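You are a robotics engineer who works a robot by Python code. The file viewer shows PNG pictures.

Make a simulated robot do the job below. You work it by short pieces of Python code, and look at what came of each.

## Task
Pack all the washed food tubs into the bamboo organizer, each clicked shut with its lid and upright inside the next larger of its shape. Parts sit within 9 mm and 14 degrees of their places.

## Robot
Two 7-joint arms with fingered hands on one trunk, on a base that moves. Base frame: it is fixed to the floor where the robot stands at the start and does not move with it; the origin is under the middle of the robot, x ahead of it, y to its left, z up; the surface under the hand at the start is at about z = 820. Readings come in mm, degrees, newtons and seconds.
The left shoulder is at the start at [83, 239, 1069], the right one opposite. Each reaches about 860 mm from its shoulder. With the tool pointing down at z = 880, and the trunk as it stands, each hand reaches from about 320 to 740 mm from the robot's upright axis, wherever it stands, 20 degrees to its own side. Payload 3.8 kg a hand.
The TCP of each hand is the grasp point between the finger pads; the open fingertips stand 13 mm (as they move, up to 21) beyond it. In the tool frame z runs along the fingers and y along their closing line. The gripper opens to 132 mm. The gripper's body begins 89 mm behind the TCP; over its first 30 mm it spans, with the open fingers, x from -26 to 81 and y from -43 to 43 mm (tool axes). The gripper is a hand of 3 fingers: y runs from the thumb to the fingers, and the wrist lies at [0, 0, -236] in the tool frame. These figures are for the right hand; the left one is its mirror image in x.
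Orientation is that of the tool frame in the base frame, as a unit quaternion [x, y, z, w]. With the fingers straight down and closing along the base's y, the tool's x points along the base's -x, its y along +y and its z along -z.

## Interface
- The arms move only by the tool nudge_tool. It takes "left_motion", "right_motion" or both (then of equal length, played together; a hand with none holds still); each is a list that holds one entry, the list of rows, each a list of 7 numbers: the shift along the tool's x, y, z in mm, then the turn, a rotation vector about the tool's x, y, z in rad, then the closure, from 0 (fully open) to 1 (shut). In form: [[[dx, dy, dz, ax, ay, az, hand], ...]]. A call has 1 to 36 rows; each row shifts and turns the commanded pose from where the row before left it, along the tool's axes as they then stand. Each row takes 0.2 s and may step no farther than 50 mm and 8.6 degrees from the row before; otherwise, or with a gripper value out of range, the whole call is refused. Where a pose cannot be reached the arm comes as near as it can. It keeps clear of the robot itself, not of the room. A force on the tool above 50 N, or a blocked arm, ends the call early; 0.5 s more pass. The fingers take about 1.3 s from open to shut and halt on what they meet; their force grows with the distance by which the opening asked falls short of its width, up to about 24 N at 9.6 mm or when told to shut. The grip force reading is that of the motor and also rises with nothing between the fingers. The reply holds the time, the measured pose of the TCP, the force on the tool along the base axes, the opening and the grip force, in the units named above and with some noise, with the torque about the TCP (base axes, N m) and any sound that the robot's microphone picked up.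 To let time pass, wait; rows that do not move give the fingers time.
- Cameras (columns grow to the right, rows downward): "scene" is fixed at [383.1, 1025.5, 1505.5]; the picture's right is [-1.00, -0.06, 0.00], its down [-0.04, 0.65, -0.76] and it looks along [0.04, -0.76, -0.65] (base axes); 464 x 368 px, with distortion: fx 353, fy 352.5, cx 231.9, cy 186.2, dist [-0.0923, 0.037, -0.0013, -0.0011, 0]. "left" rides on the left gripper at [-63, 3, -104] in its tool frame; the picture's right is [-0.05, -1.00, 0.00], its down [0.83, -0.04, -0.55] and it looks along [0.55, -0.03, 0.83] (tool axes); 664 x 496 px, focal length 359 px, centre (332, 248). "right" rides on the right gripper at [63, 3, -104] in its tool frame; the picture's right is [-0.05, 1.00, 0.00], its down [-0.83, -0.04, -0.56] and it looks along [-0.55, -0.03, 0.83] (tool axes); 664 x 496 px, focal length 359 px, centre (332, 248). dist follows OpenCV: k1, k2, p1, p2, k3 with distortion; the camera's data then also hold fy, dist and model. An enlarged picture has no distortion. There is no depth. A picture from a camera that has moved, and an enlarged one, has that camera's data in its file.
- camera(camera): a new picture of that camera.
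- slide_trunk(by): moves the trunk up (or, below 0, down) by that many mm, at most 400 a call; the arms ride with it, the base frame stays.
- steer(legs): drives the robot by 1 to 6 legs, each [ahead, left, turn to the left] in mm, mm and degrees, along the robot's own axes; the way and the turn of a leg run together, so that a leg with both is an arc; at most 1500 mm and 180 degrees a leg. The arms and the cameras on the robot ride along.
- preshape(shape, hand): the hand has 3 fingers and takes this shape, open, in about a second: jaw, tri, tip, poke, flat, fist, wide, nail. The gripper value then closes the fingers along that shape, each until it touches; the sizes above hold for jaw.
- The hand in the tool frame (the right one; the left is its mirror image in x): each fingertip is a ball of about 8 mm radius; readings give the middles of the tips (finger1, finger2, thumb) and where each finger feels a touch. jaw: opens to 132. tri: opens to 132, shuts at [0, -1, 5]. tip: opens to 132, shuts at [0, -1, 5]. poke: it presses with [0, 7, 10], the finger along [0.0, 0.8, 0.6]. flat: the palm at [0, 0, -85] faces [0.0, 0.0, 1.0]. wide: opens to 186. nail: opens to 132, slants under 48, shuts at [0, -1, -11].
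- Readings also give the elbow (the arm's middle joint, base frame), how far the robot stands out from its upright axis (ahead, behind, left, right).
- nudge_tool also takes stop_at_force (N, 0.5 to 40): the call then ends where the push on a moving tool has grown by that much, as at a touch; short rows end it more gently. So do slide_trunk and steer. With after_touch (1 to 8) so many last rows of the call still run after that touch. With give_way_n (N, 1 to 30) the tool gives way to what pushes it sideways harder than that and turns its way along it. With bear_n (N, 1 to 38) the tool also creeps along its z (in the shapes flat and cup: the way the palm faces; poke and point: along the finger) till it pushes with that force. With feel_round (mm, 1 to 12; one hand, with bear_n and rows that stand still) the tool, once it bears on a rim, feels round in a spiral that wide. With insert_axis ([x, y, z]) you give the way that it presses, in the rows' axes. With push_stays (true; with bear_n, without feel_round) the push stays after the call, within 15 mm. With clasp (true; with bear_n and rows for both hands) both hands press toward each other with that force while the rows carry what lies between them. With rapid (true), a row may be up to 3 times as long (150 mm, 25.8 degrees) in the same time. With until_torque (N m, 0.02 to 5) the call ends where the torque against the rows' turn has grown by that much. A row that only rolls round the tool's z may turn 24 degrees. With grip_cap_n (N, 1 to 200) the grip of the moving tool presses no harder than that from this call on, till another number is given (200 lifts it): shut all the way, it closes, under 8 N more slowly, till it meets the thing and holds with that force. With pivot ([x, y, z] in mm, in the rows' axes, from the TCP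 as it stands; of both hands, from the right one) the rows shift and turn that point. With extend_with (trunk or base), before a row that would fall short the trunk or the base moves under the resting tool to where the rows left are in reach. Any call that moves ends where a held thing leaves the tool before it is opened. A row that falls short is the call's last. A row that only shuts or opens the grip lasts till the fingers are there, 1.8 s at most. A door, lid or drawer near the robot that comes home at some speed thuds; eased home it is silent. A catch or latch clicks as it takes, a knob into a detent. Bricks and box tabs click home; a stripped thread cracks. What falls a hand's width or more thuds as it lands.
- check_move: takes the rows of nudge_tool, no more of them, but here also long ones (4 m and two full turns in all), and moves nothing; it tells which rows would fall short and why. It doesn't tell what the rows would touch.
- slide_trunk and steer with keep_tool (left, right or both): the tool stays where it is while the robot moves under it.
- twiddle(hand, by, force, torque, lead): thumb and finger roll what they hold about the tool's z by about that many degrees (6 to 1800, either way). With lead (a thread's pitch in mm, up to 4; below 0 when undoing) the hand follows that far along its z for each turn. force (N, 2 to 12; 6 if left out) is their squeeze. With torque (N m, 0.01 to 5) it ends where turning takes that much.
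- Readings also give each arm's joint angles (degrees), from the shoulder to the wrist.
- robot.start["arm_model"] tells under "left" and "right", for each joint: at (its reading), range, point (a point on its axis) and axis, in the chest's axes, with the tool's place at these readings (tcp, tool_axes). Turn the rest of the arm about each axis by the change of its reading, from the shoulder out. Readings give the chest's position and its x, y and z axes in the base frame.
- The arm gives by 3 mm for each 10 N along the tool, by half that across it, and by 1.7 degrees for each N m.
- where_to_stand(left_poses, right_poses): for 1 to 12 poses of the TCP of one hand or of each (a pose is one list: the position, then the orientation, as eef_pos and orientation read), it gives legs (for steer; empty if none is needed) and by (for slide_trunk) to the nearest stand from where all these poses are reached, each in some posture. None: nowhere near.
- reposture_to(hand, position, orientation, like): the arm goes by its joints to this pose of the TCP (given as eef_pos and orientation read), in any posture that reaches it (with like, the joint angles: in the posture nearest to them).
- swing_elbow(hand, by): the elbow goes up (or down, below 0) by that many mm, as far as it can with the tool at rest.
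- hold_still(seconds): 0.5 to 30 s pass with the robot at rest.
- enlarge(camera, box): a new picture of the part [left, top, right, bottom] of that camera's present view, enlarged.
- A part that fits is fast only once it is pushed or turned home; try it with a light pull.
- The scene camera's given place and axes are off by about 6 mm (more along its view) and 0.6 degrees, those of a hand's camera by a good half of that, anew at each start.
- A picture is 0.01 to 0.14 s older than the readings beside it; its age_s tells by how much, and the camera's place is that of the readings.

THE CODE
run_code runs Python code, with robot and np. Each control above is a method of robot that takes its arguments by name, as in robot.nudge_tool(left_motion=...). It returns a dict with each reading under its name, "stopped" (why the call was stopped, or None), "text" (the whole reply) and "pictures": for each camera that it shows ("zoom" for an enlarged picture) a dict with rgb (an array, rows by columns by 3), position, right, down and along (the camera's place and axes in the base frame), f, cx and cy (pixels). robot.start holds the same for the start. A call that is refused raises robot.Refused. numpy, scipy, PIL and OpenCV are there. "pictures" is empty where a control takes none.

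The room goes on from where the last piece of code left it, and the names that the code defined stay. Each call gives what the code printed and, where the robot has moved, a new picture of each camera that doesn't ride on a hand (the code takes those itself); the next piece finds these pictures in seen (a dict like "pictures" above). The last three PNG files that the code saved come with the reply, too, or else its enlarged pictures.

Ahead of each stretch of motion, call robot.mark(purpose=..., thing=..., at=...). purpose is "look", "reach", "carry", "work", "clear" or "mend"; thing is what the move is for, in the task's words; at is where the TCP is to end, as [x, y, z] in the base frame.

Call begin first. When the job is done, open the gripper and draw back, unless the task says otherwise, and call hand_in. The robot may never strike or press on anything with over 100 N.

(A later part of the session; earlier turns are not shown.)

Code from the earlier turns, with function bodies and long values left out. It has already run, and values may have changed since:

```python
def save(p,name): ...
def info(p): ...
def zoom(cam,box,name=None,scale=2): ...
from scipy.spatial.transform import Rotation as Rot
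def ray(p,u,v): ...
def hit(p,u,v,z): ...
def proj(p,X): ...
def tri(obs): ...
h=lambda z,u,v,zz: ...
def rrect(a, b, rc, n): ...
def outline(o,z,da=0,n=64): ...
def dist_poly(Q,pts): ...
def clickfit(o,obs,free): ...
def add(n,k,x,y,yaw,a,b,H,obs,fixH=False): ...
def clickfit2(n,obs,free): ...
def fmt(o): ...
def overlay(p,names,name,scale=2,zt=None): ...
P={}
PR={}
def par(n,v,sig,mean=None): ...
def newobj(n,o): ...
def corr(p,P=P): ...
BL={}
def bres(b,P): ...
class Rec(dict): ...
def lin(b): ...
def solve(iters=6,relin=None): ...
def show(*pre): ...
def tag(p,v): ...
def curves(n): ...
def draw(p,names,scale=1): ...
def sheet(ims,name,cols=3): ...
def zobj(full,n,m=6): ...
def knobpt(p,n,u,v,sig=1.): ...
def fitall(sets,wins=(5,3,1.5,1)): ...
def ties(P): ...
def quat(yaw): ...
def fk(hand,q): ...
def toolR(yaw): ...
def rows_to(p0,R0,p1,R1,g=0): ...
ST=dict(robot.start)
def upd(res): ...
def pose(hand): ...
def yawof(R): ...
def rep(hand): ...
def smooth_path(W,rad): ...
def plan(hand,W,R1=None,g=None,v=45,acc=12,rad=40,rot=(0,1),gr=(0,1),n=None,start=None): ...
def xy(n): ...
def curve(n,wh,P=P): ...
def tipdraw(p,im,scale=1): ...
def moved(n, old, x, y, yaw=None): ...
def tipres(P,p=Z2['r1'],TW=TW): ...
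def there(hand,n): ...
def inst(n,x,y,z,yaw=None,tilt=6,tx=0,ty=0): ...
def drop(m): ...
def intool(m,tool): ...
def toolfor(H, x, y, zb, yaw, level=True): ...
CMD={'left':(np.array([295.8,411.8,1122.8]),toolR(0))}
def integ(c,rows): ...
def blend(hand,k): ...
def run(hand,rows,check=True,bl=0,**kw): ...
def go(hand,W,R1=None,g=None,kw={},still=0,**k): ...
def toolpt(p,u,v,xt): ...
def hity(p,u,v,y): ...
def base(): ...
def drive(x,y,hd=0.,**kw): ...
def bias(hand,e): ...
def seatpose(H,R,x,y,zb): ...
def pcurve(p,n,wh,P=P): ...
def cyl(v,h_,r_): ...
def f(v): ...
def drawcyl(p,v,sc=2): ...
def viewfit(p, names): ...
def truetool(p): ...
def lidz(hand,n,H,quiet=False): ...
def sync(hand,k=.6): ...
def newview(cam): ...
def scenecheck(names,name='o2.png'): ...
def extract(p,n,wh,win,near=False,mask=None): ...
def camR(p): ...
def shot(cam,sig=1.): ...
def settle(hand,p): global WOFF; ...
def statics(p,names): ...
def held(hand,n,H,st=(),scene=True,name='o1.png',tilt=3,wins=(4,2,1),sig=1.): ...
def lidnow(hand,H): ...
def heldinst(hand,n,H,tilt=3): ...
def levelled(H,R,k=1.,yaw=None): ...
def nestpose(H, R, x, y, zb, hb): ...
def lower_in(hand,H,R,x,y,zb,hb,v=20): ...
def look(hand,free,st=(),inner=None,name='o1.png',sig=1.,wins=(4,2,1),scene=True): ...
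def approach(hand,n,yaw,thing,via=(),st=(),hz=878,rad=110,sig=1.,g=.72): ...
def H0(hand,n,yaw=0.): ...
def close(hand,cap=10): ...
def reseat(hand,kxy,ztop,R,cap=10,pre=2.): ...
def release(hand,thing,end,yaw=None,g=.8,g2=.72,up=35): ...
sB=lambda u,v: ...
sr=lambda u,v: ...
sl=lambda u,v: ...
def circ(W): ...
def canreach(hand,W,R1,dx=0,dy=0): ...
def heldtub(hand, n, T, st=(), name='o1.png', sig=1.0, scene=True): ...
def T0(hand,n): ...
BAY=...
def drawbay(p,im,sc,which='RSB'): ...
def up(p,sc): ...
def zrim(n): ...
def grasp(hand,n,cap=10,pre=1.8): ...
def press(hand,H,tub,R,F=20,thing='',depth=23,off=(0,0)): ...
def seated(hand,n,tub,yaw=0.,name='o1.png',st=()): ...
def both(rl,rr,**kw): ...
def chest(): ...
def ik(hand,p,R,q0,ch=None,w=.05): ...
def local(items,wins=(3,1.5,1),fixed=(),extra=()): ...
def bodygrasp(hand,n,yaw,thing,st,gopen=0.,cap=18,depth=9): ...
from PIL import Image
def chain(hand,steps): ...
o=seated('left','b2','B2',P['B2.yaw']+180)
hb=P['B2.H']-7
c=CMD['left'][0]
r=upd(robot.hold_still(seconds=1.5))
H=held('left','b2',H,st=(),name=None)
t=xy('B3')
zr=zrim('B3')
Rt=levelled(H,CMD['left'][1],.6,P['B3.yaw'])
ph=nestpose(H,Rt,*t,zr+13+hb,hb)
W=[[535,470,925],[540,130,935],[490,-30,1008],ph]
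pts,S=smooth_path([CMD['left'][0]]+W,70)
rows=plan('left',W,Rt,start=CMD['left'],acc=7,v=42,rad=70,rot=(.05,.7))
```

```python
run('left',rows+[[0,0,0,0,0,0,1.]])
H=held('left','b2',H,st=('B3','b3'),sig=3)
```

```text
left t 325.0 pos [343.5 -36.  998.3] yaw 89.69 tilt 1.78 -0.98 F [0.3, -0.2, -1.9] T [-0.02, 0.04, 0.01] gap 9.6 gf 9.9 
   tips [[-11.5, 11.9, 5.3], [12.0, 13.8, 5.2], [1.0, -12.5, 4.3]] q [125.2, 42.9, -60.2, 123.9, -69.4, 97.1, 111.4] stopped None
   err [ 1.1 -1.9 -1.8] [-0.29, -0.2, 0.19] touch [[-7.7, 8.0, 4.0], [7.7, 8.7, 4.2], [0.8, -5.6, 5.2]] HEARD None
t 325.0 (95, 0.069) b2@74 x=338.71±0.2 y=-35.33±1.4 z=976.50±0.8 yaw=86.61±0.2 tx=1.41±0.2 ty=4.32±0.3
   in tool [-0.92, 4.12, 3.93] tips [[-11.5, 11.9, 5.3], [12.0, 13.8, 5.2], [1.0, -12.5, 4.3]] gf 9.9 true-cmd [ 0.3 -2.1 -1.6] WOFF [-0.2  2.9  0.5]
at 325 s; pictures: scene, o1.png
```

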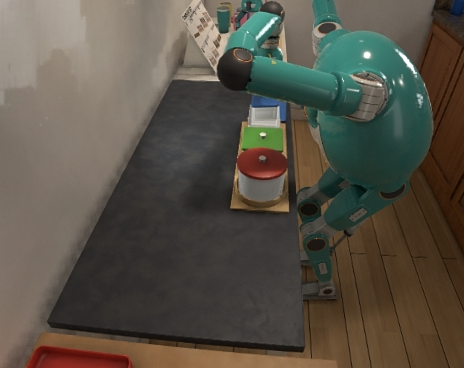

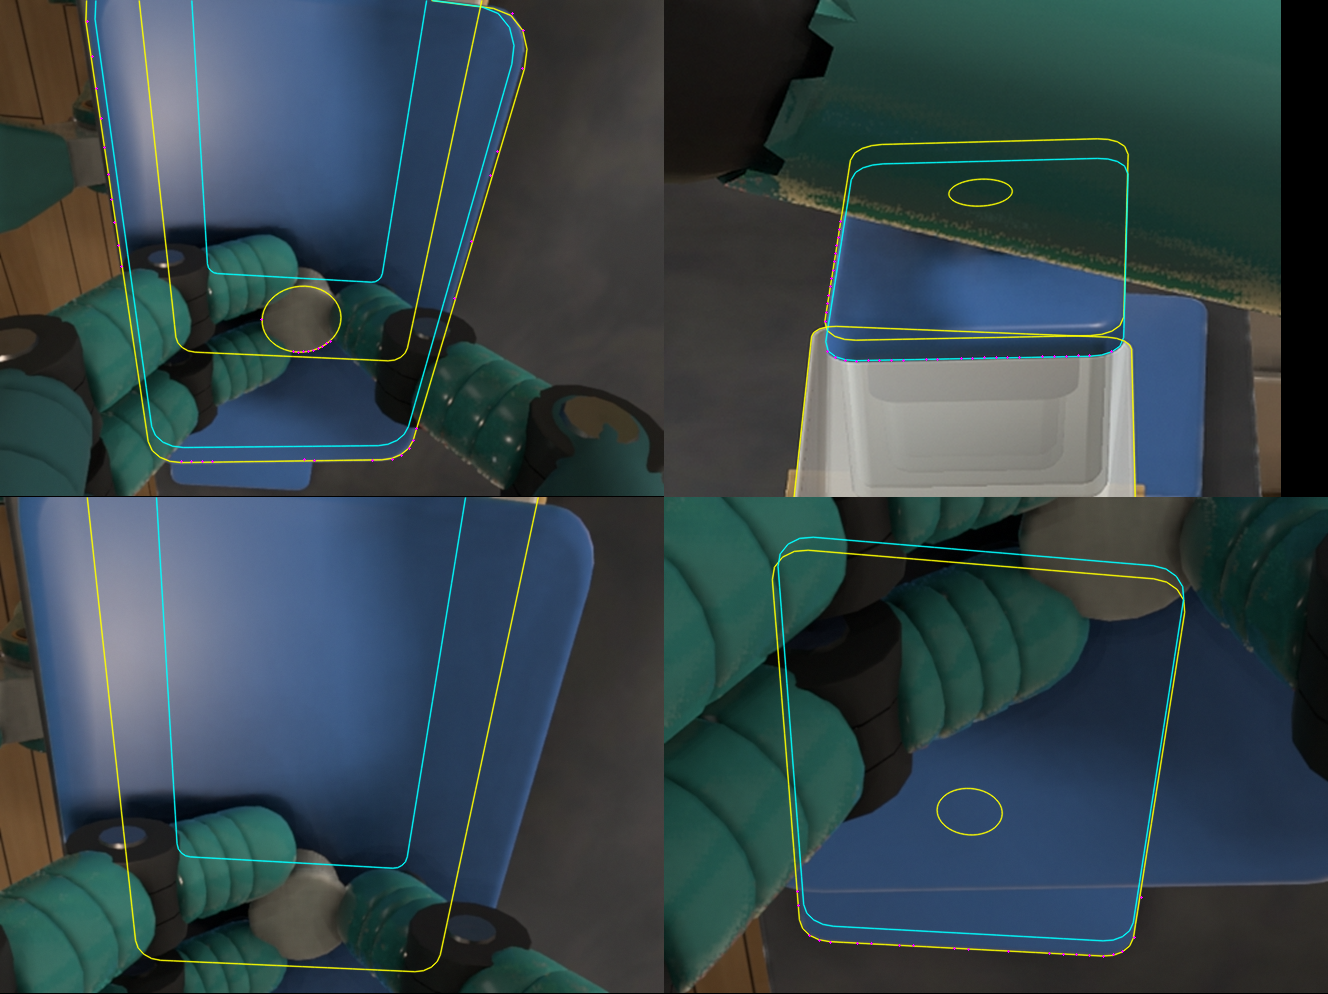

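```python
sync('left',.9)
Rt=levelled(H,CMD['left'][1],.95,P['B3.yaw'])
print(np.degrees(Rot.from_matrix(Rt@CMD['left'][1].T).as_rotvec()))
zb=P['B3.z']+3+hb
res=lower_in('left',H,Rt,*xy('B3'),zb,hb,v=18)
H=held('left','b2',H,st=('B3','b3'),sig=1.5)
```

```text
[-1.6 -4.3  1.5]
left t 327.2 pos [344.3 -32.8 915.4] yaw 90.92 tilt 5.84 -2.06 F [-0.9, 0.5, -1.6] T [-0.02, -0.04, 0.01] gap 9.8 gf 10.4 
   tips [[-11.5, 11.9, 5.3], [11.9, 12.5, 5.0], [1.0, -12.5, 4.3]] q [118.1, 41.4, -68.2, 132.7, -85.1, 91.8, 118.4] stopped None
   err [ 1.9  1.2 -1.3] [0.11, 0.06, -0.16] touch [[-7.4, 8.3, 4.5], [7.7, 9.2, 4.0], [0.6, -6.2, 4.7]] HEARD None
left t 328.6 pos [343.6 -31.5 912.2] yaw 90.92 tilt 6.00 -2.06 F [-0.5, 0.9, 0.9] T [0.05, -0.01, -0.01] gap 10.0 gf 9.8 
   tips [[-12.3, 11.5, 4.8], [11.9, 12.5, 5.0], [1.0, -12.5, 4.3]] q [117.6, 41.2, -68.8, 132.8, -86.0, 91.6, 118.5] stopped stopped in row 4 (left hand): the force on the tool changed by as much as was asked; the commanded pose now lies on the row's line, as far along as the tool got
   err [1.2 2.5 0.1] [0.12, -0.1, -0.15] touch [[-8.5, 8.1, 5.2], [7.6, 9.6, 5.0], [1.1, -5.7, 4.6]] HEARD None
lid at (array([339.1, -30.9, 890.1]), 87.77, array([ 0.1, -0.2])) expected z 888.3599913152889
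t 328.6 (170, 0.06) b2@75 x=339.05±0.2 y=-34.66±0.5 z=887.53±0.4 yaw=88.32±0.2 tx=0.31±0.2 ty=-0.14±0.4
   in tool [-0.01, 3.41, 5.44] tips [[-12.3, 11.5, 4.8], [11.9, 12.5, 5.0], [1.0, -12.5, 4.3]] gf 9.8 true-cmd [-0.5 -0.4 -0.8] WOFF [-0.1  2.8  1.6]
at 329 s; pictures: scene, o1.png
```

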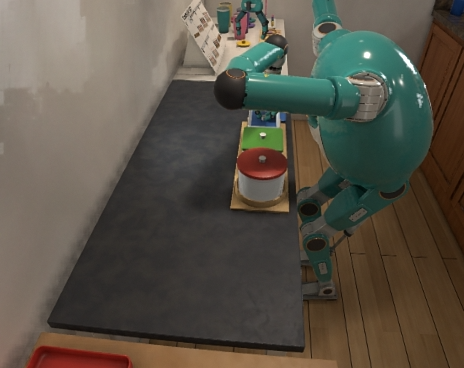

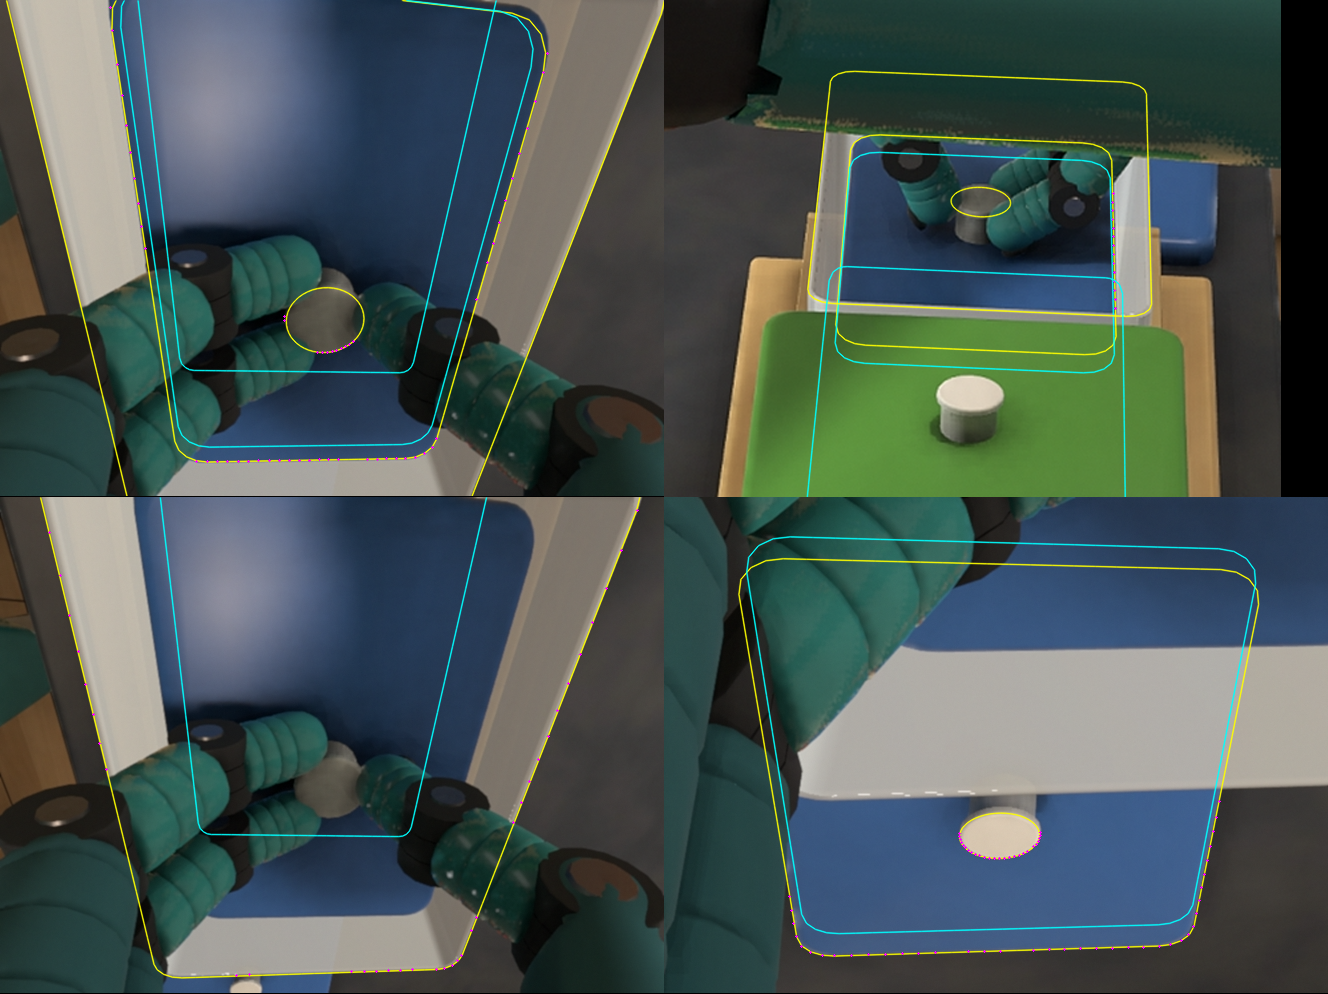

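```python
end=[336.,-48.,965.]
robot.mark(purpose='clear',thing='middle oblong tub',at=end)
c=CMD['left'][0]
go('left',[c+[0,0,1.2]],None,.8,n=1)
c=CMD['left'][0]
go('left',[c+[0,0,32],end],88.,.72,acc=8,v=30,rad=20,gr=(.4,1),rot=(.35,1),still=1)
p=look('left',['B3'],st=('b3',),inner=('b2',888.,88.),sig=1.5)
print(ST['left_elbow'])
```

```text
left t 329.2 pos [344.6 -32.9 912.5] yaw 91.09 tilt 6.00 -2.05 F [-0.2, 0.4, 0.2] T [0.02, -0.01, 0.01] gap 12.1 gf 0.0 
   tips [[-12.2, 13.7, 4.6], [13.0, 14.7, 4.4], [-0.4, -15.0, 4.7]] q [117.7, 41.2, -68.7, 132.8, -85.9, 91.7, 118.5] stopped None
   err [ 2.2  1.1 -0.8] [0.11, -0.1, 0.01] touch [[-6.4, 9.1, 4.9], [7.3, 10.3, 4.2], None] HEARD None
left t 330.6 pos [338.6 -47.  962.9] yaw 87.89 tilt -0.08 -0.08 F [0.5, -0.1, 0.4] T [0.0, -0.07, -0.04] gap 36.1 gf 0.0 
   tips [[-12.3, 25.7, 4.5], [12.1, 25.8, 4.8], [0.3, -27.5, 3.9]] q [123.8, 39.4, -62.3, 123.8, -71.8, 96.3, 111.7] stopped None
   err [ 2.6  1.  -2.1] [-0.08, 0.08, -0.11] touch None HEARD None
(206, 0.077) WOFF [-0.2  3.2  0.7] true-cmd [-0.5  0.1 -1.3]
   B3 [338.41, -32.53, 87.83] moved [-0.1  0.7 -0.1] sd 0.15 0.47
   inner [ 0.3 -1.1] z 887.2 yaw 88.0
[429.8, 231.0, 1154.1]
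at 331 s; pictures: scene, o1.png
```

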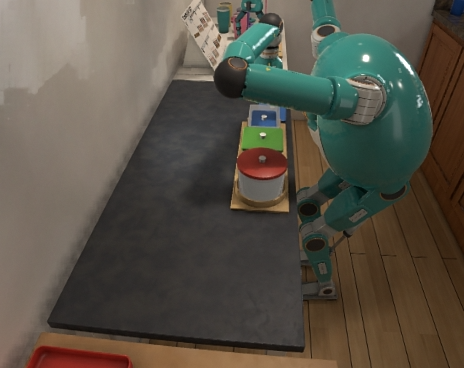

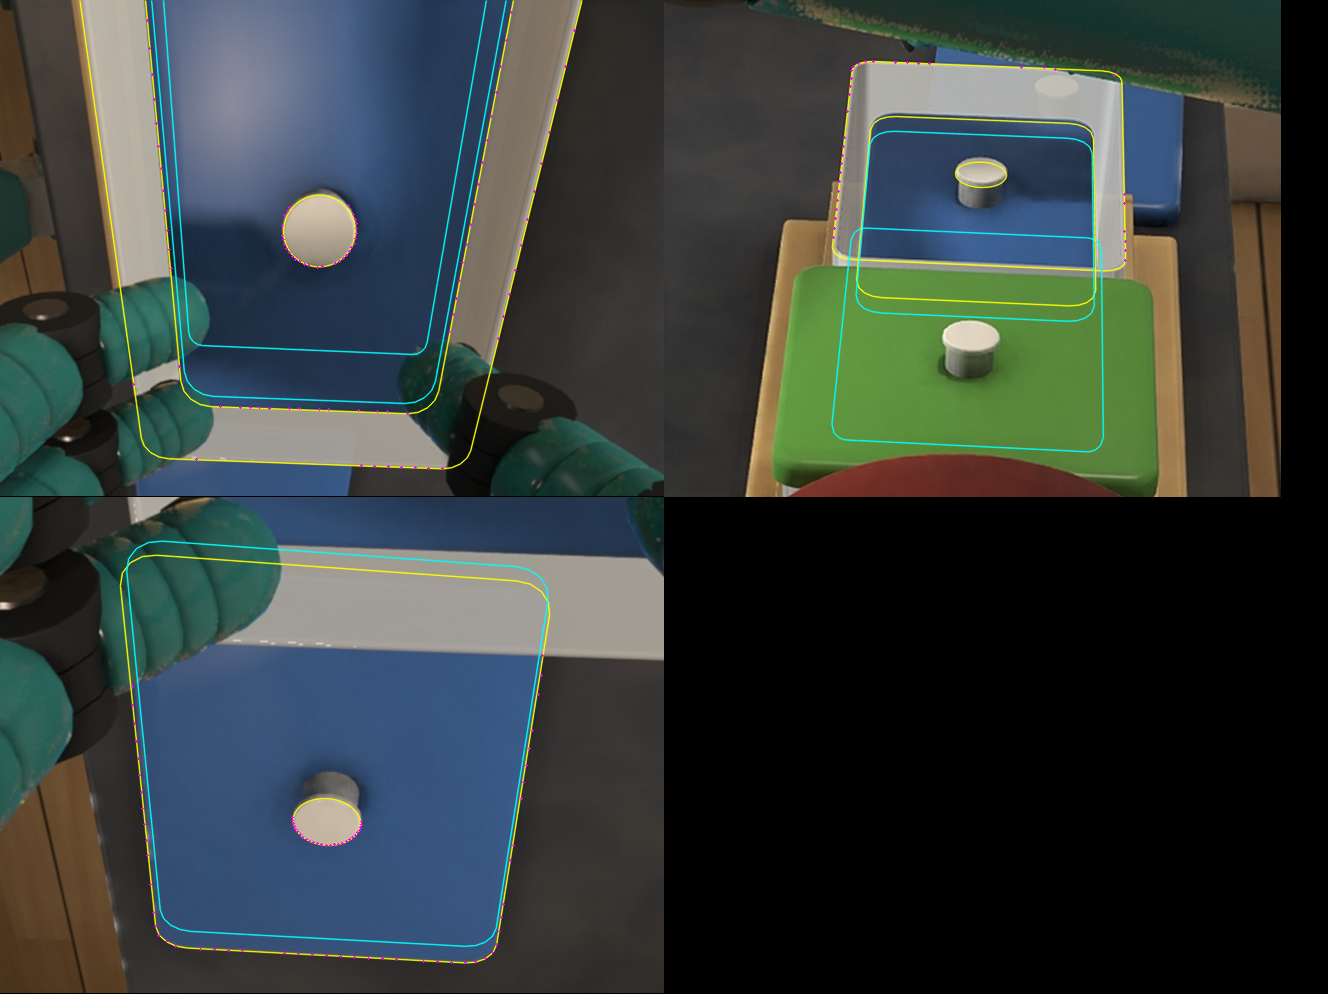

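```python
t=xy('b3');robot.mark(purpose='reach',thing='large oblong lid',at=[float(t[0]),float(t[1]),845.])
go('left',[[t[0]+4,t[1]+18,955],[*t,878]],85.6,.72,acc=10,v=36,rad=50,rot=(0,.9),still=1)
p=look('left',[],st=('b3',),sig=2)
print(ST['left_elbow'])
```

```text
left t 332.9 pos [ 299.4 -223.9  876.6] yaw 85.54 tilt 0.08 0.08 F [-0.4, 0.0, 0.4] T [0.02, 0.03, -0.02] gap 36.1 gf 0.1 
   tips [[-12.3, 25.7, 4.5], [12.4, 27.0, 4.5], [0.3, -27.5, 3.9]] q [127.1, 6.8, -74.8, 96.9, -84.0, 87.6, 112.5] stopped None
   err [ 0.   0.8 -1.4] [0.08, -0.08, -0.06] touch None HEARD None
(69, 0.053) WOFF [-0.3  2.6  1. ] true-cmd [-1.6  0.5 -2.3]
[407.6, 53.6, 1125.3]
at 333 s; pictures: scene, o1.png
```

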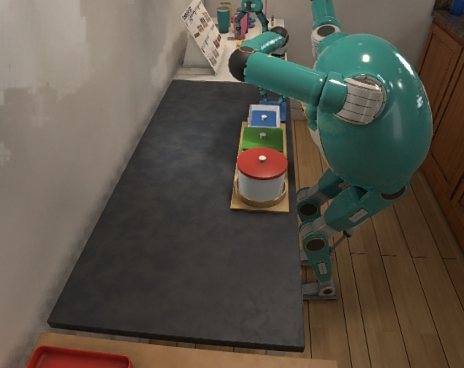

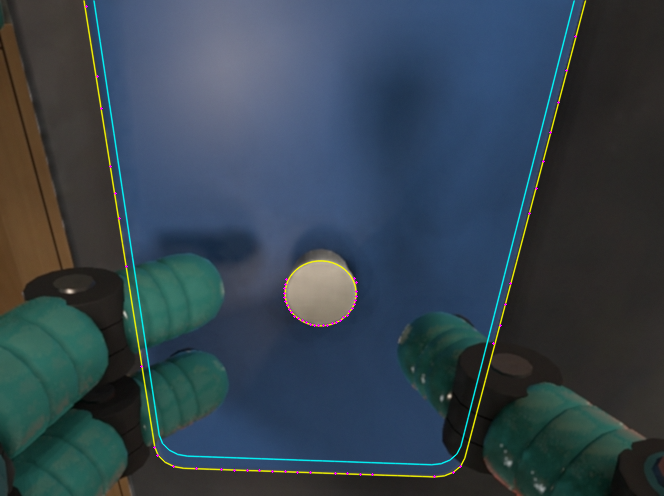

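```python
grasp('left','b3')
H=H0('left','b3',P['b3.yaw']);H=(np.array([-.5,2,2.6]),H[1])
H=held('left','b3',H,st=())
```

```text
left t 334.4 pos [ 301.9 -225.7  849.3] yaw 85.54 tilt 0.16 -0.01 F [0.0, -0.9, 0.1] T [0.03, 0.0, 0.01] gap 27.0 gf 0.2 
   tips [[-11.2, 22.5, 4.4], [11.8, 22.0, 4.9], [0.1, -21.8, 3.7]] q [124.9, 5.9, -77.6, 96.6, -86.6, 85.5, 112.4] stopped None
   err [ 1.6 -0.3 -0. ] [-0.01, -0.16, -0.06] touch None HEARD None
knob check 28 0.7669208966547378 true-target [-1.  -0.5 -0.3]
left t 335.9 pos [ 302.9 -224.6  844.1] yaw 85.54 tilt 0.16 -0.01 F [0.8, 0.0, 0.2] T [-0.02, 0.01, -0.03] gap 26.7 gf 0.1 
   tips [[-11.2, 22.5, 4.4], [11.8, 22.0, 4.9], [-0.7, -23.2, 4.2]] q [124.5, 5.8, -78.1, 96.6, -87.1, 85.2, 112.4] stopped stopped in row 5 (left hand): the force on the tool changed by as much as was asked; the commanded pose now lies on the row's line, as far along as the tool got
   err [2.3 0.7 0.2] [-0.01, -0.16, -0.06] touch None HEARD None
left t 337.3 pos [ 302.3 -224.6  845. ] yaw 85.87 tilt 0.33 0.15 F [1.2, -0.8, 2.0] T [-0.02, -0.05, 0.0] gap 9.9 gf 10.3 
   tips [[-12.1, 13.0, 4.7], [12.5, 13.7, 4.9], [-0.1, -13.0, 3.4]] q [124.5, 5.8, -78.2, 96.5, -87.3, 85.1, 112.4] stopped None
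   err [1.7 0.7 2.9] [0.15, -0.33, 0.27] touch [[-6.8, 8.0, 4.6], [7.0, 10.7, 5.5], [-0.1, -8.6, 7.1]] HEARD None
t 337.3 (88, 0.062) b3@77 x=296.99±0.2 y=-225.28±0.9 z=822.92±0.5 yaw=85.66±0.2 tx=0.05±0.1 ty=-0.05±0.3
   in tool [-0.64, 3.77, 2.55] tips [[-12.1, 13.0, 4.7], [12.5, 13.7, 4.9], [-0.1, -13.0, 3.4]] gf 10.3 true-cmd [ 0.1 -0.9  1.4] WOFF [-0.7  1.9  0.7]
at 337 s; pictures: scene, o1.png
```

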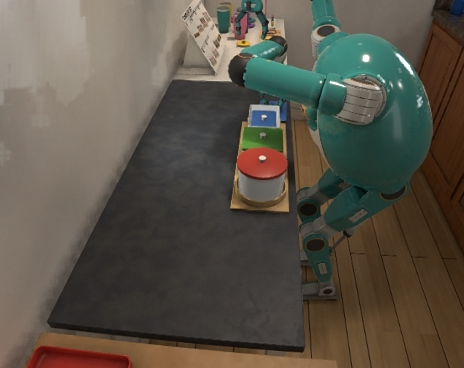

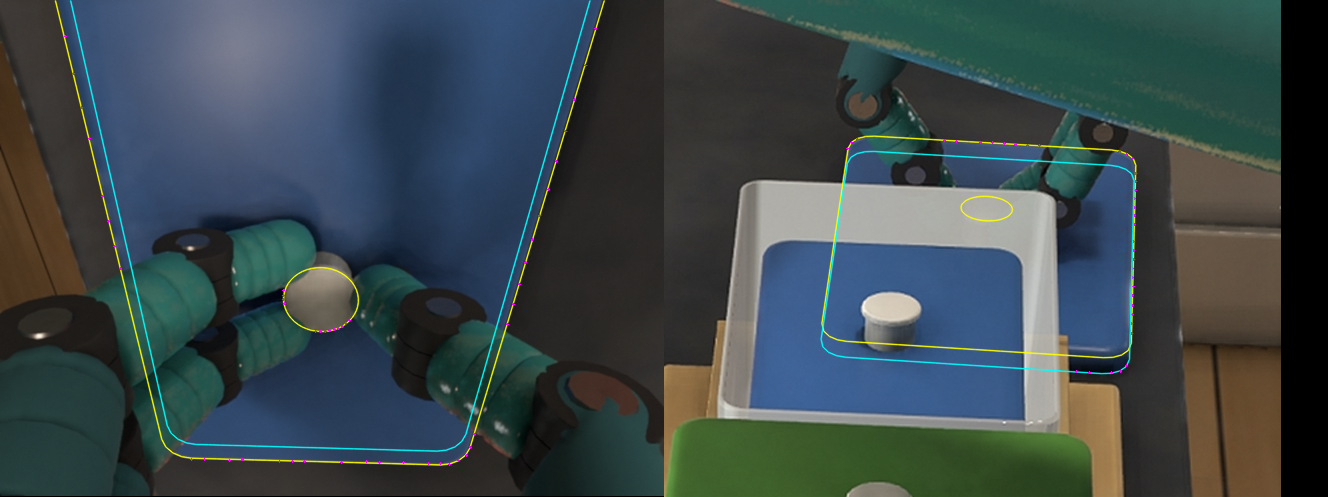

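```python
t=xy('B3');zr=zrim('B3');robot.mark(purpose='carry',thing='large oblong lid onto its tub',at=[float(t[0]),float(t[1]),float(zr+15)])
Rt=levelled(H,CMD['left'][1],.5,P['B3.yaw']);ph=seatpose(H,Rt,*t,zr+12);c=CMD['left'][0];print(ph)
go('left',[[c[0]+1,c[1]+2,ph[2]+18],[ph[0]-3,ph[1]-14,ph[2]+12],ph],Rt,acc=6,v=26,rad=35,rot=(.3,.9),still=2)
WOFF=np.array([-.15,3.1,1.])
H=held('left','b3',H,st=(),sig=.7)
print(xy('B3'),P['B3.yaw'],zr)
```

```text
[342.2 -33.3 948. ]
left t 341.0 pos [343.  -33.2 949. ] yaw 88.06 tilt 0.24 0.08 F [-0.1, -0.4, -0.9] T [-0.01, -0.02, 0.03] gap 10.0 gf 10.3 
   tips [[-12.1, 11.3, 5.3], [12.5, 13.7, 4.9], [-0.1, -13.0, 3.4]] q [121.4, 41.6, -63.0, 126.1, -73.9, 96.0, 110.9] stopped None
   err [0.8 0.1 1. ] [0.02, -0.11, 0.01] touch [[-7.3, 8.7, 4.4], [7.9, 9.8, 5.2], [0.9, -7.1, 5.1]] HEARD None
t 341.0 (90, 0.06) b3@78 x=338.01±0.2 y=-33.47±0.7 z=928.69±0.4 yaw=86.99±0.2 tx=0.54±0.2 ty=0.24±0.3
   in tool [-0.76, 3.49, 2.86] tips [[-12.1, 11.3, 5.3], [12.5, 13.7, 4.9], [-0.1, -13.0, 3.4]] gf 10.3 true-cmd [-0.7 -1.1  1.5] WOFF [-0.9  3.2  0.9]
[338.4 -32.5] 87.83251640438796 915.4666577121722
at 341 s; pictures: scene, o1.png
```

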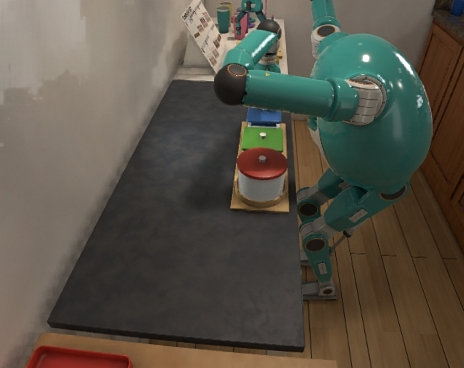

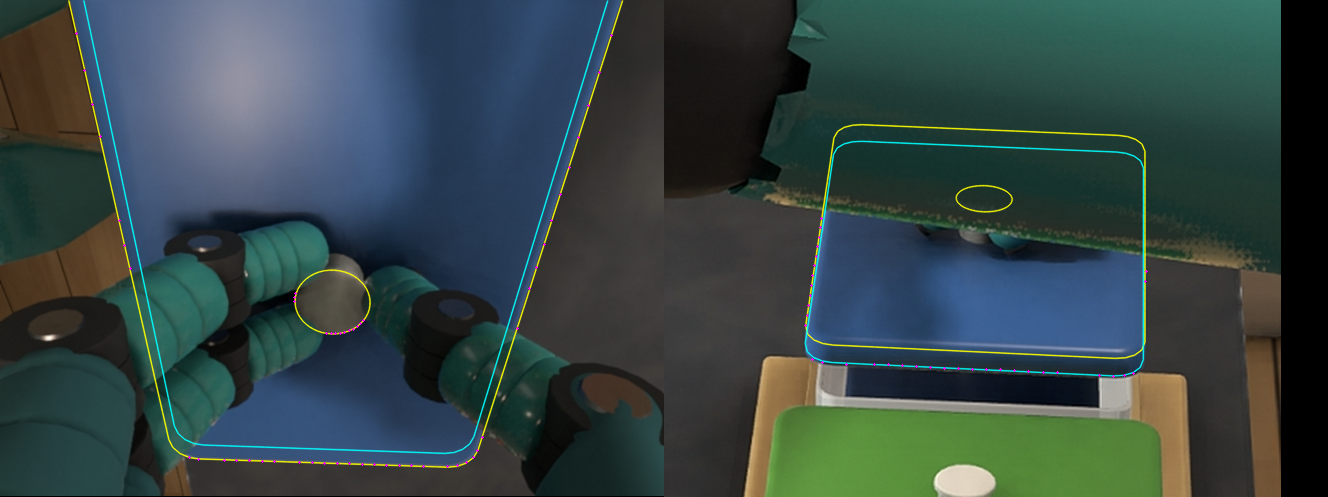

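```python
sync('left',.7)
Rt=levelled(H,CMD['left'][1],.6,P['B3.yaw'])
res=press('left',H,'B3',Rt,thing='large oblong lid',F=19)
o=seated('left','b3','B3',P['B3.yaw'])
```

```text
left t 344.5 pos [344.6 -34.5 929.9] yaw 89.03 tilt 0.48 -0.17 F [-1.0, 0.1, 0.6] T [-0.05, -0.03, -0.02] gap 11.0 gf 9.9 
   tips [[-12.1, 11.3, 5.3], [12.4, 13.3, 5.1], [-0.1, -13.0, 3.4]] q [119.2, 41.5, -64.7, 127.2, -77.1, 94.6, 111.9] stopped stopped in row 15 (left hand): the force on the tool changed by as much as was asked; the commanded pose now lies on the row's line, as far along as the tool got
   err [ 2.7 -1.1 -0. ] [0.08, -0.13, 0.13] touch [[-6.5, 9.4, 4.4], [7.7, 9.8, 6.7], [0.8, -6.8, 5.2]] HEARD snap
lid (array([339.6, -34.8, 909.6]), 87.96, array([ 0. , -0.3])) rim [338.4 -32.5] 915.4666577121722
b3@79 x=339.54±0.2 y=-32.39±2.0 z=908.23±1.3 yaw=87.37±0.2 tx=-0.28±0.2 ty=-0.03±0.3
  tub [338.4 -32.5] 87.83251640438796 rim-lid 7.2 in tool [-0.5  4.1  2.4] (76, 0.046)
at 345 s; pictures: scene, o1.png
```

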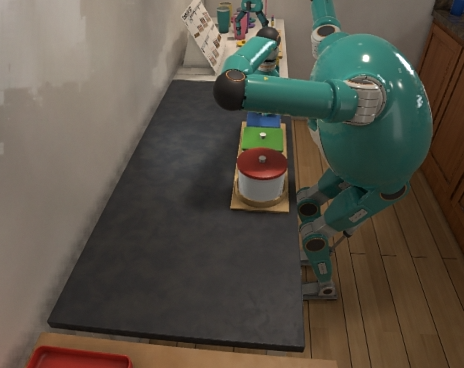

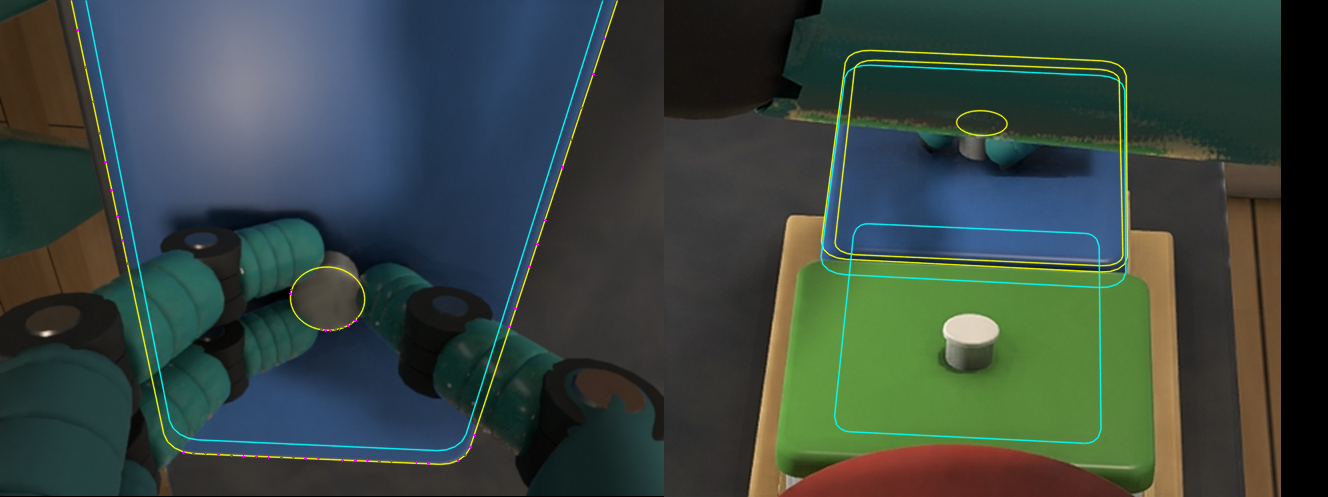

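```python
H=o['H'];c=CMD['left'][0].copy();robot.mark(purpose='work',thing='large oblong lid, light pull',at=[float(x) for x in c])
r=go('left',[c+[0,0,4.]],None,n=2,still=4);print('mean force',r.get('left_mean force'))
H=held('left','b3',H,st=(),sig=.7)
s=robot.enlarge(camera='scene',box=[235,100,295,148])['pictures']['zoom'];Image.fromarray(s['rgb']).save('s.png')
r=go('left',[c+[0,0,-.3]],None,n=3,still=2);print('mean force',r.get('left_mean force'))
```

```text
left t 345.8 pos [344.1 -31.6 931.4] yaw 89.03 tilt 0.40 -0.08 F [-0.3, 0.3, -3.5] T [-0.02, -0.03, -0.04] gap 11.0 gf 10.4 
   tips [[-12.1, 11.3, 5.3], [12.4, 13.3, 5.1], [-0.1, -13.0, 3.4]] q [119.5, 41.5, -64.5, 127.2, -76.7, 94.8, 112.1] stopped None
   err [ 2.2  1.8 -2.5] [0.17, -0.05, 0.13] touch [[-6.4, 7.7, 5.1], [8.5, 9.1, 5.4], [1.0, -5.4, 4.6]] HEARD None
mean force [-0.13, 0.22, -3.0]
t 345.8 (65, 0.048) b3@80 x=338.54±0.2 y=-32.76±0.8 z=910.30±0.7 yaw=87.11±0.2 tx=-0.11±0.2 ty=1.64±0.3
   in tool [-0.54, 3.8, 3.39] tips [[-12.1, 11.3, 5.3], [12.4, 13.3, 5.1], [-0.1, -13.0, 3.4]] gf 10.4 true-cmd [ 0.4  0.1 -2.2] WOFF [-0.8  3.2  1. ]
left t 346.9 pos [345.2 -32.5 929.4] yaw 89.03 tilt 0.48 -0.17 F [1.3, 1.0, 2.3] T [-0.05, 0.01, -0.03] gap 11.0 gf 10.3 
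   tips [[-12.1, 11.3, 5.3], [12.4, 13.3, 5.1], [-0.1, -13.0, 3.4]] q [119.2, 41.6, -64.7, 127.3, -77.1, 94.7, 111.9] stopped None
   err [ 3.3  0.9 -0.2] [0.08, -0.13, 0.13] touch [[-6.9, 7.8, 4.0], [6.9, 10.4, 7.4], [1.7, -7.9, 5.3]] HEARD None
mean force [0.87, 0.37, 2.41]
at 347 s; pictures: scene, o1.png, s.png
```

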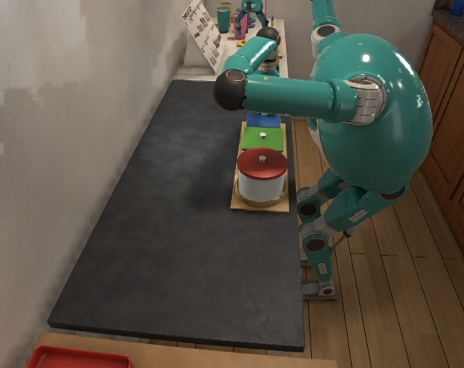

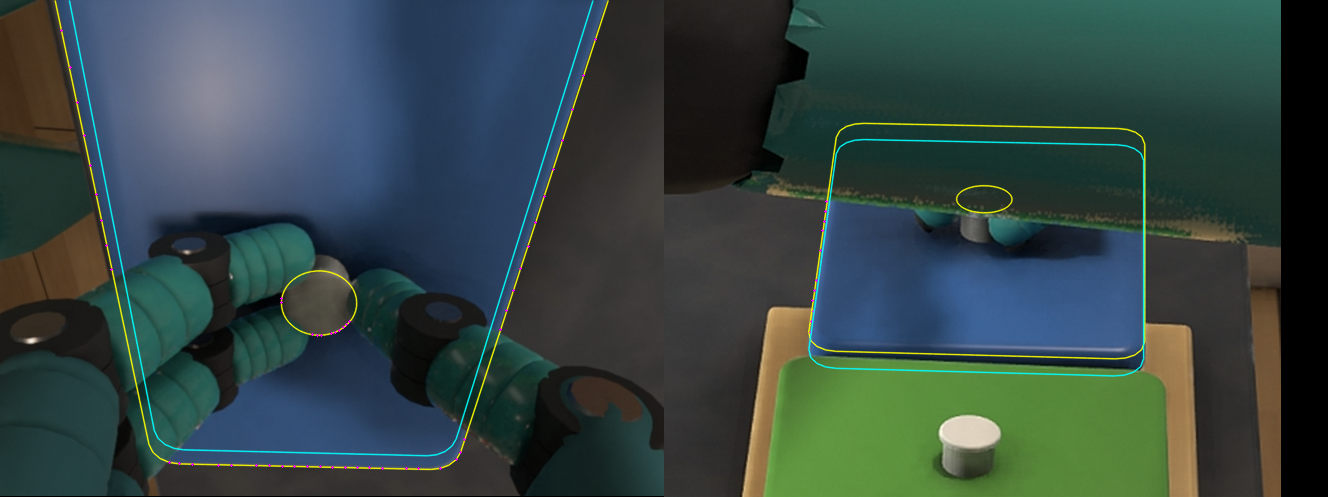

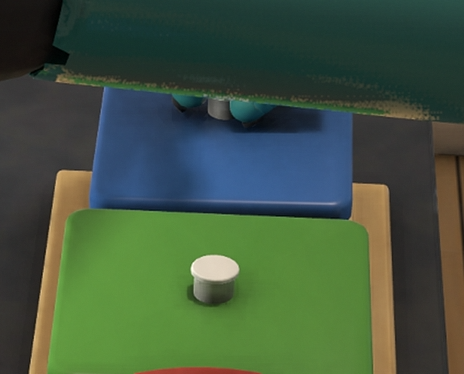

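```python
robot.mark(purpose='clear',thing='large oblong lid',at=[345.,-15.,1010.])
c=CMD['left'][0]
go('left',[c+[0,0,1.]],None,.79,n=1,still=2)
c=CMD['left'][0]
go('left',[c+[0,0,35],[345,-15,1010]],88.,.5,acc=8,v=30,rad=20,gr=(.3,1),rot=(.35,1),still=1)
p=shot('left',1.);s_=shot('scene');m=inst('b3',*xy('B3'),zrim('B3')-7,87.5,tilt=3);zh=zobj(p,m,15);zs=zobj(s_,m,14)
print(local([(m,zh),(m,zs,'tk')]));show(m);sheet([draw(zh,[m]),draw(zs,[m],1.33)],'o1.png');drop(m);BL.clear()
```

```text
left t 348.0 pos [344.  -32.3 929.1] yaw 88.87 tilt 0.40 -0.09 F [-0.4, -0.5, -0.2] T [-0.01, -0.02, 0.03] gap 30.0 gf 0.1 
   tips [[-11.6, 20.8, 4.8], [12.3, 23.2, 4.8], [0.9, -24.2, 3.3]] q [119.3, 41.5, -64.7, 127.4, -77.0, 94.7, 112.1] stopped None
   err [ 2.1  1.1 -1.5] [0.17, -0.06, -0.03] touch [None, [10.4, 22.1, 13.4], None] HEARD None
left t 349.7 pos [ 347.1  -14.4 1009.5] yaw 88.06 tilt -0.08 -0.08 F [0.2, -0.1, -0.2] T [0.02, -0.01, 0.03] gap 64.8 gf 0.1 
   tips [[-12.5, 39.2, 5.8], [11.9, 39.8, 4.7], [-0.7, -42.2, 3.5]] q [125.5, 45.9, -56.8, 123.1, -65.2, 100.8, 107.6] stopped None
   err [ 2.1  0.6 -0.5] [-0.08, 0.08, 0.06] touch None HEARD None
(160, 0.157)
b3@81 x=339.39±0.2 y=-32.78±0.9 z=908.35±0.5 yaw=87.16±0.2 tx=-0.24±0.2 ty=0.20±0.3
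at 350 s; pictures: scene, o1.png
```

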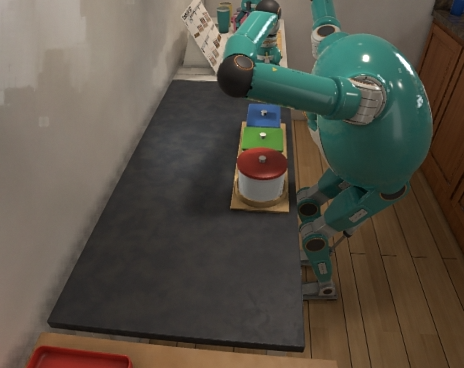

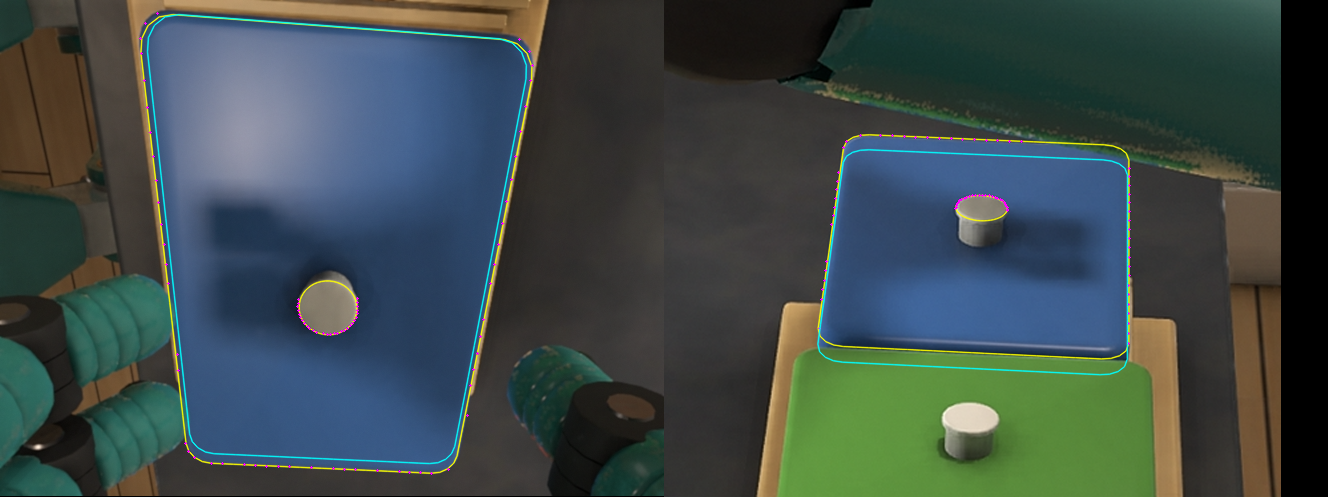

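```python
end=[450.,470.,1080.];robot.mark(purpose='clear',thing='bamboo organizer',at=end)
go('left',[[420,120,1075],end],88.,0.,acc=12,v=46,rad=120,still=1)
p=shot('left',2.);s_=shot('scene');ims=[]
for n,tub,yw,bay in(('r4','R4',None,'R'),('s3','S3',-2.,'S'),('b3','B3',87.5,'B')):
    m=inst(n,*xy(tub),zrim(tub)-7,yw,tilt=3);PR[m+'.z']=(zrim(tub)-7,2);zh=zobj(p,m,10);zs=zobj(s_,m,10)
    q=local([(m,zh,'tk'),(m,zs,'tk')]);show(m);print('   from bay centre',np.round(xy(m)-[BAY[bay]['x'],BAY[bay]['y']],1),'rim-lid %.1f'%(zrim(tub)-P[m+'.z']),q);drop(m);BL.clear()
Image.fromarray(p['rgb']).resize((1328,992),Image.BICUBIC).save('l.png')
s=robot.camera(camera='scene')['pictures']['scene'];Image.fromarray(s['rgb']).resize((1392,1104),Image.BICUBIC).save('s.png')
s=robot.camera(camera='right')['pictures']['right'];Image.fromarray(s['rgb']).save('r.png')
```

```text
left t 353.3 pos [ 452.2  470.4 1081.4] yaw 88.06 tilt 0.00 0.00 F [-0.6, 0.5, -0.5] T [-0.02, 0.0, -0.03] gap 130.7 gf 0.0 
   tips [[-12.0, 74.2, 5.4], [11.6, 73.4, 4.8], [-0.8, -75.0, 3.5]] q [112.6, 107.0, -59.5, 86.8, -74.5, 115.5, 9.6] stopped None
   err [2.2 0.4 1.4] [0.0, 0.0, 0.06] touch None HEARD None
r4@82 x=350.02±0.2 y=263.37±1.5 z=931.38±1.0 tx=0.16±0.2 ty=0.16±0.2
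   from bay centre [0.7 1.6] rim-lid 7.5 (122, 0.064)
s3@83 x=345.62±0.2 y=116.10±1.8 z=911.66±1.1 yaw=-2.12±0.2 tx=-0.35±0.1 ty=0.07±0.2
   from bay centre [ 1.9 -1.6] rim-lid 7.8 (137, 0.037)
b3@84 x=339.46±0.2 y=-33.54±1.9 z=907.81±1.0 yaw=87.40±0.2 tx=-0.18±0.1 ty=-0.05±0.2
   from bay centre [ 1.9 -0.9] rim-lid 7.7 (143, 0.073)
at 353 s; pictures: scene, l.png, s.png, r.png
```

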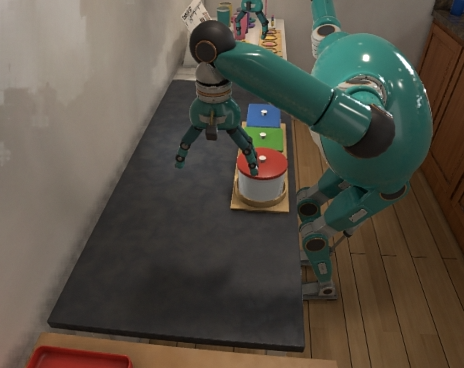

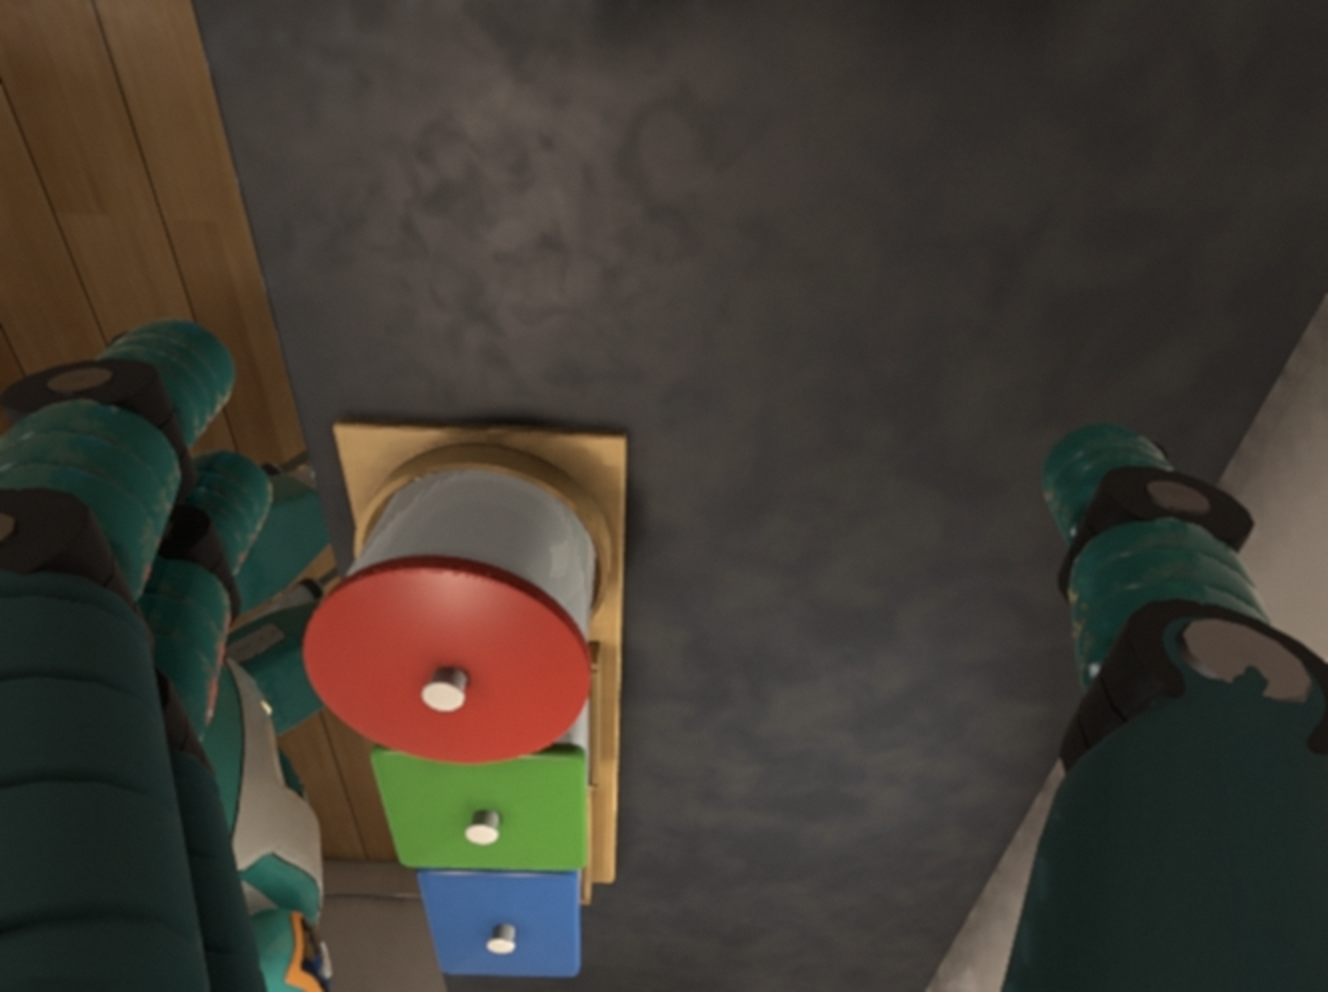

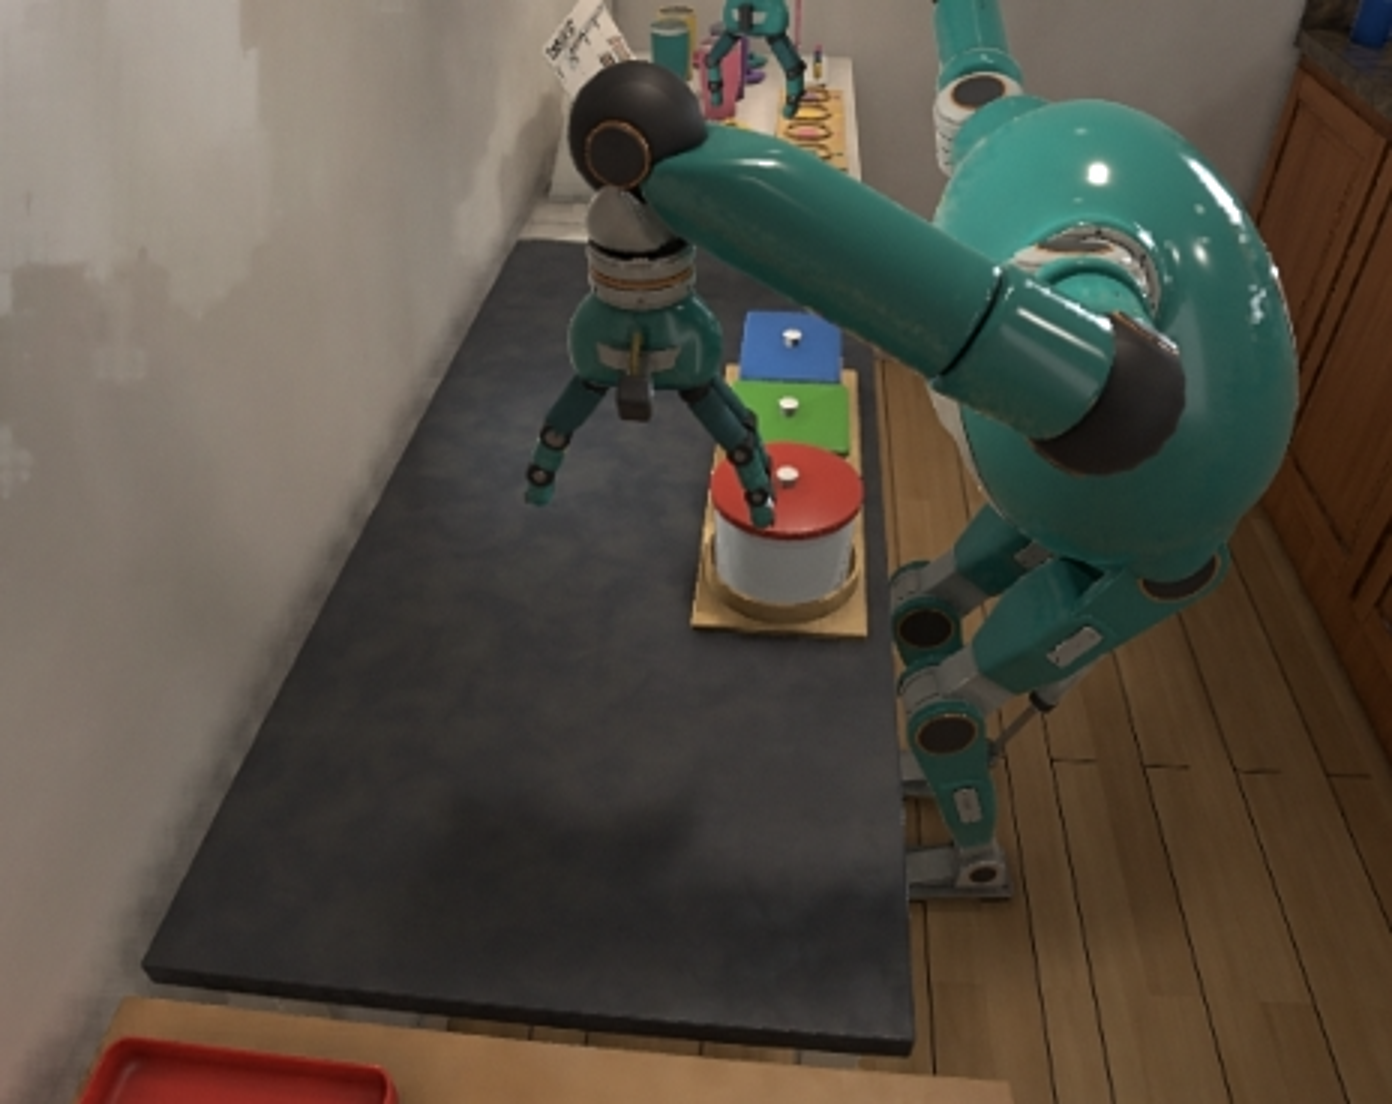

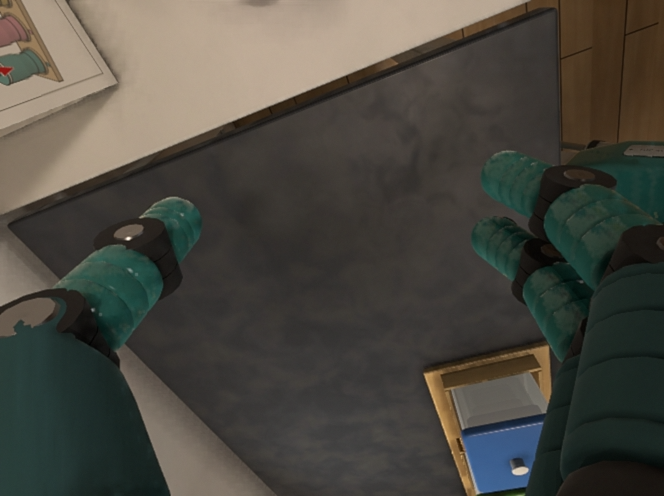

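Request:
hand_in()

```text
Handed in.
```

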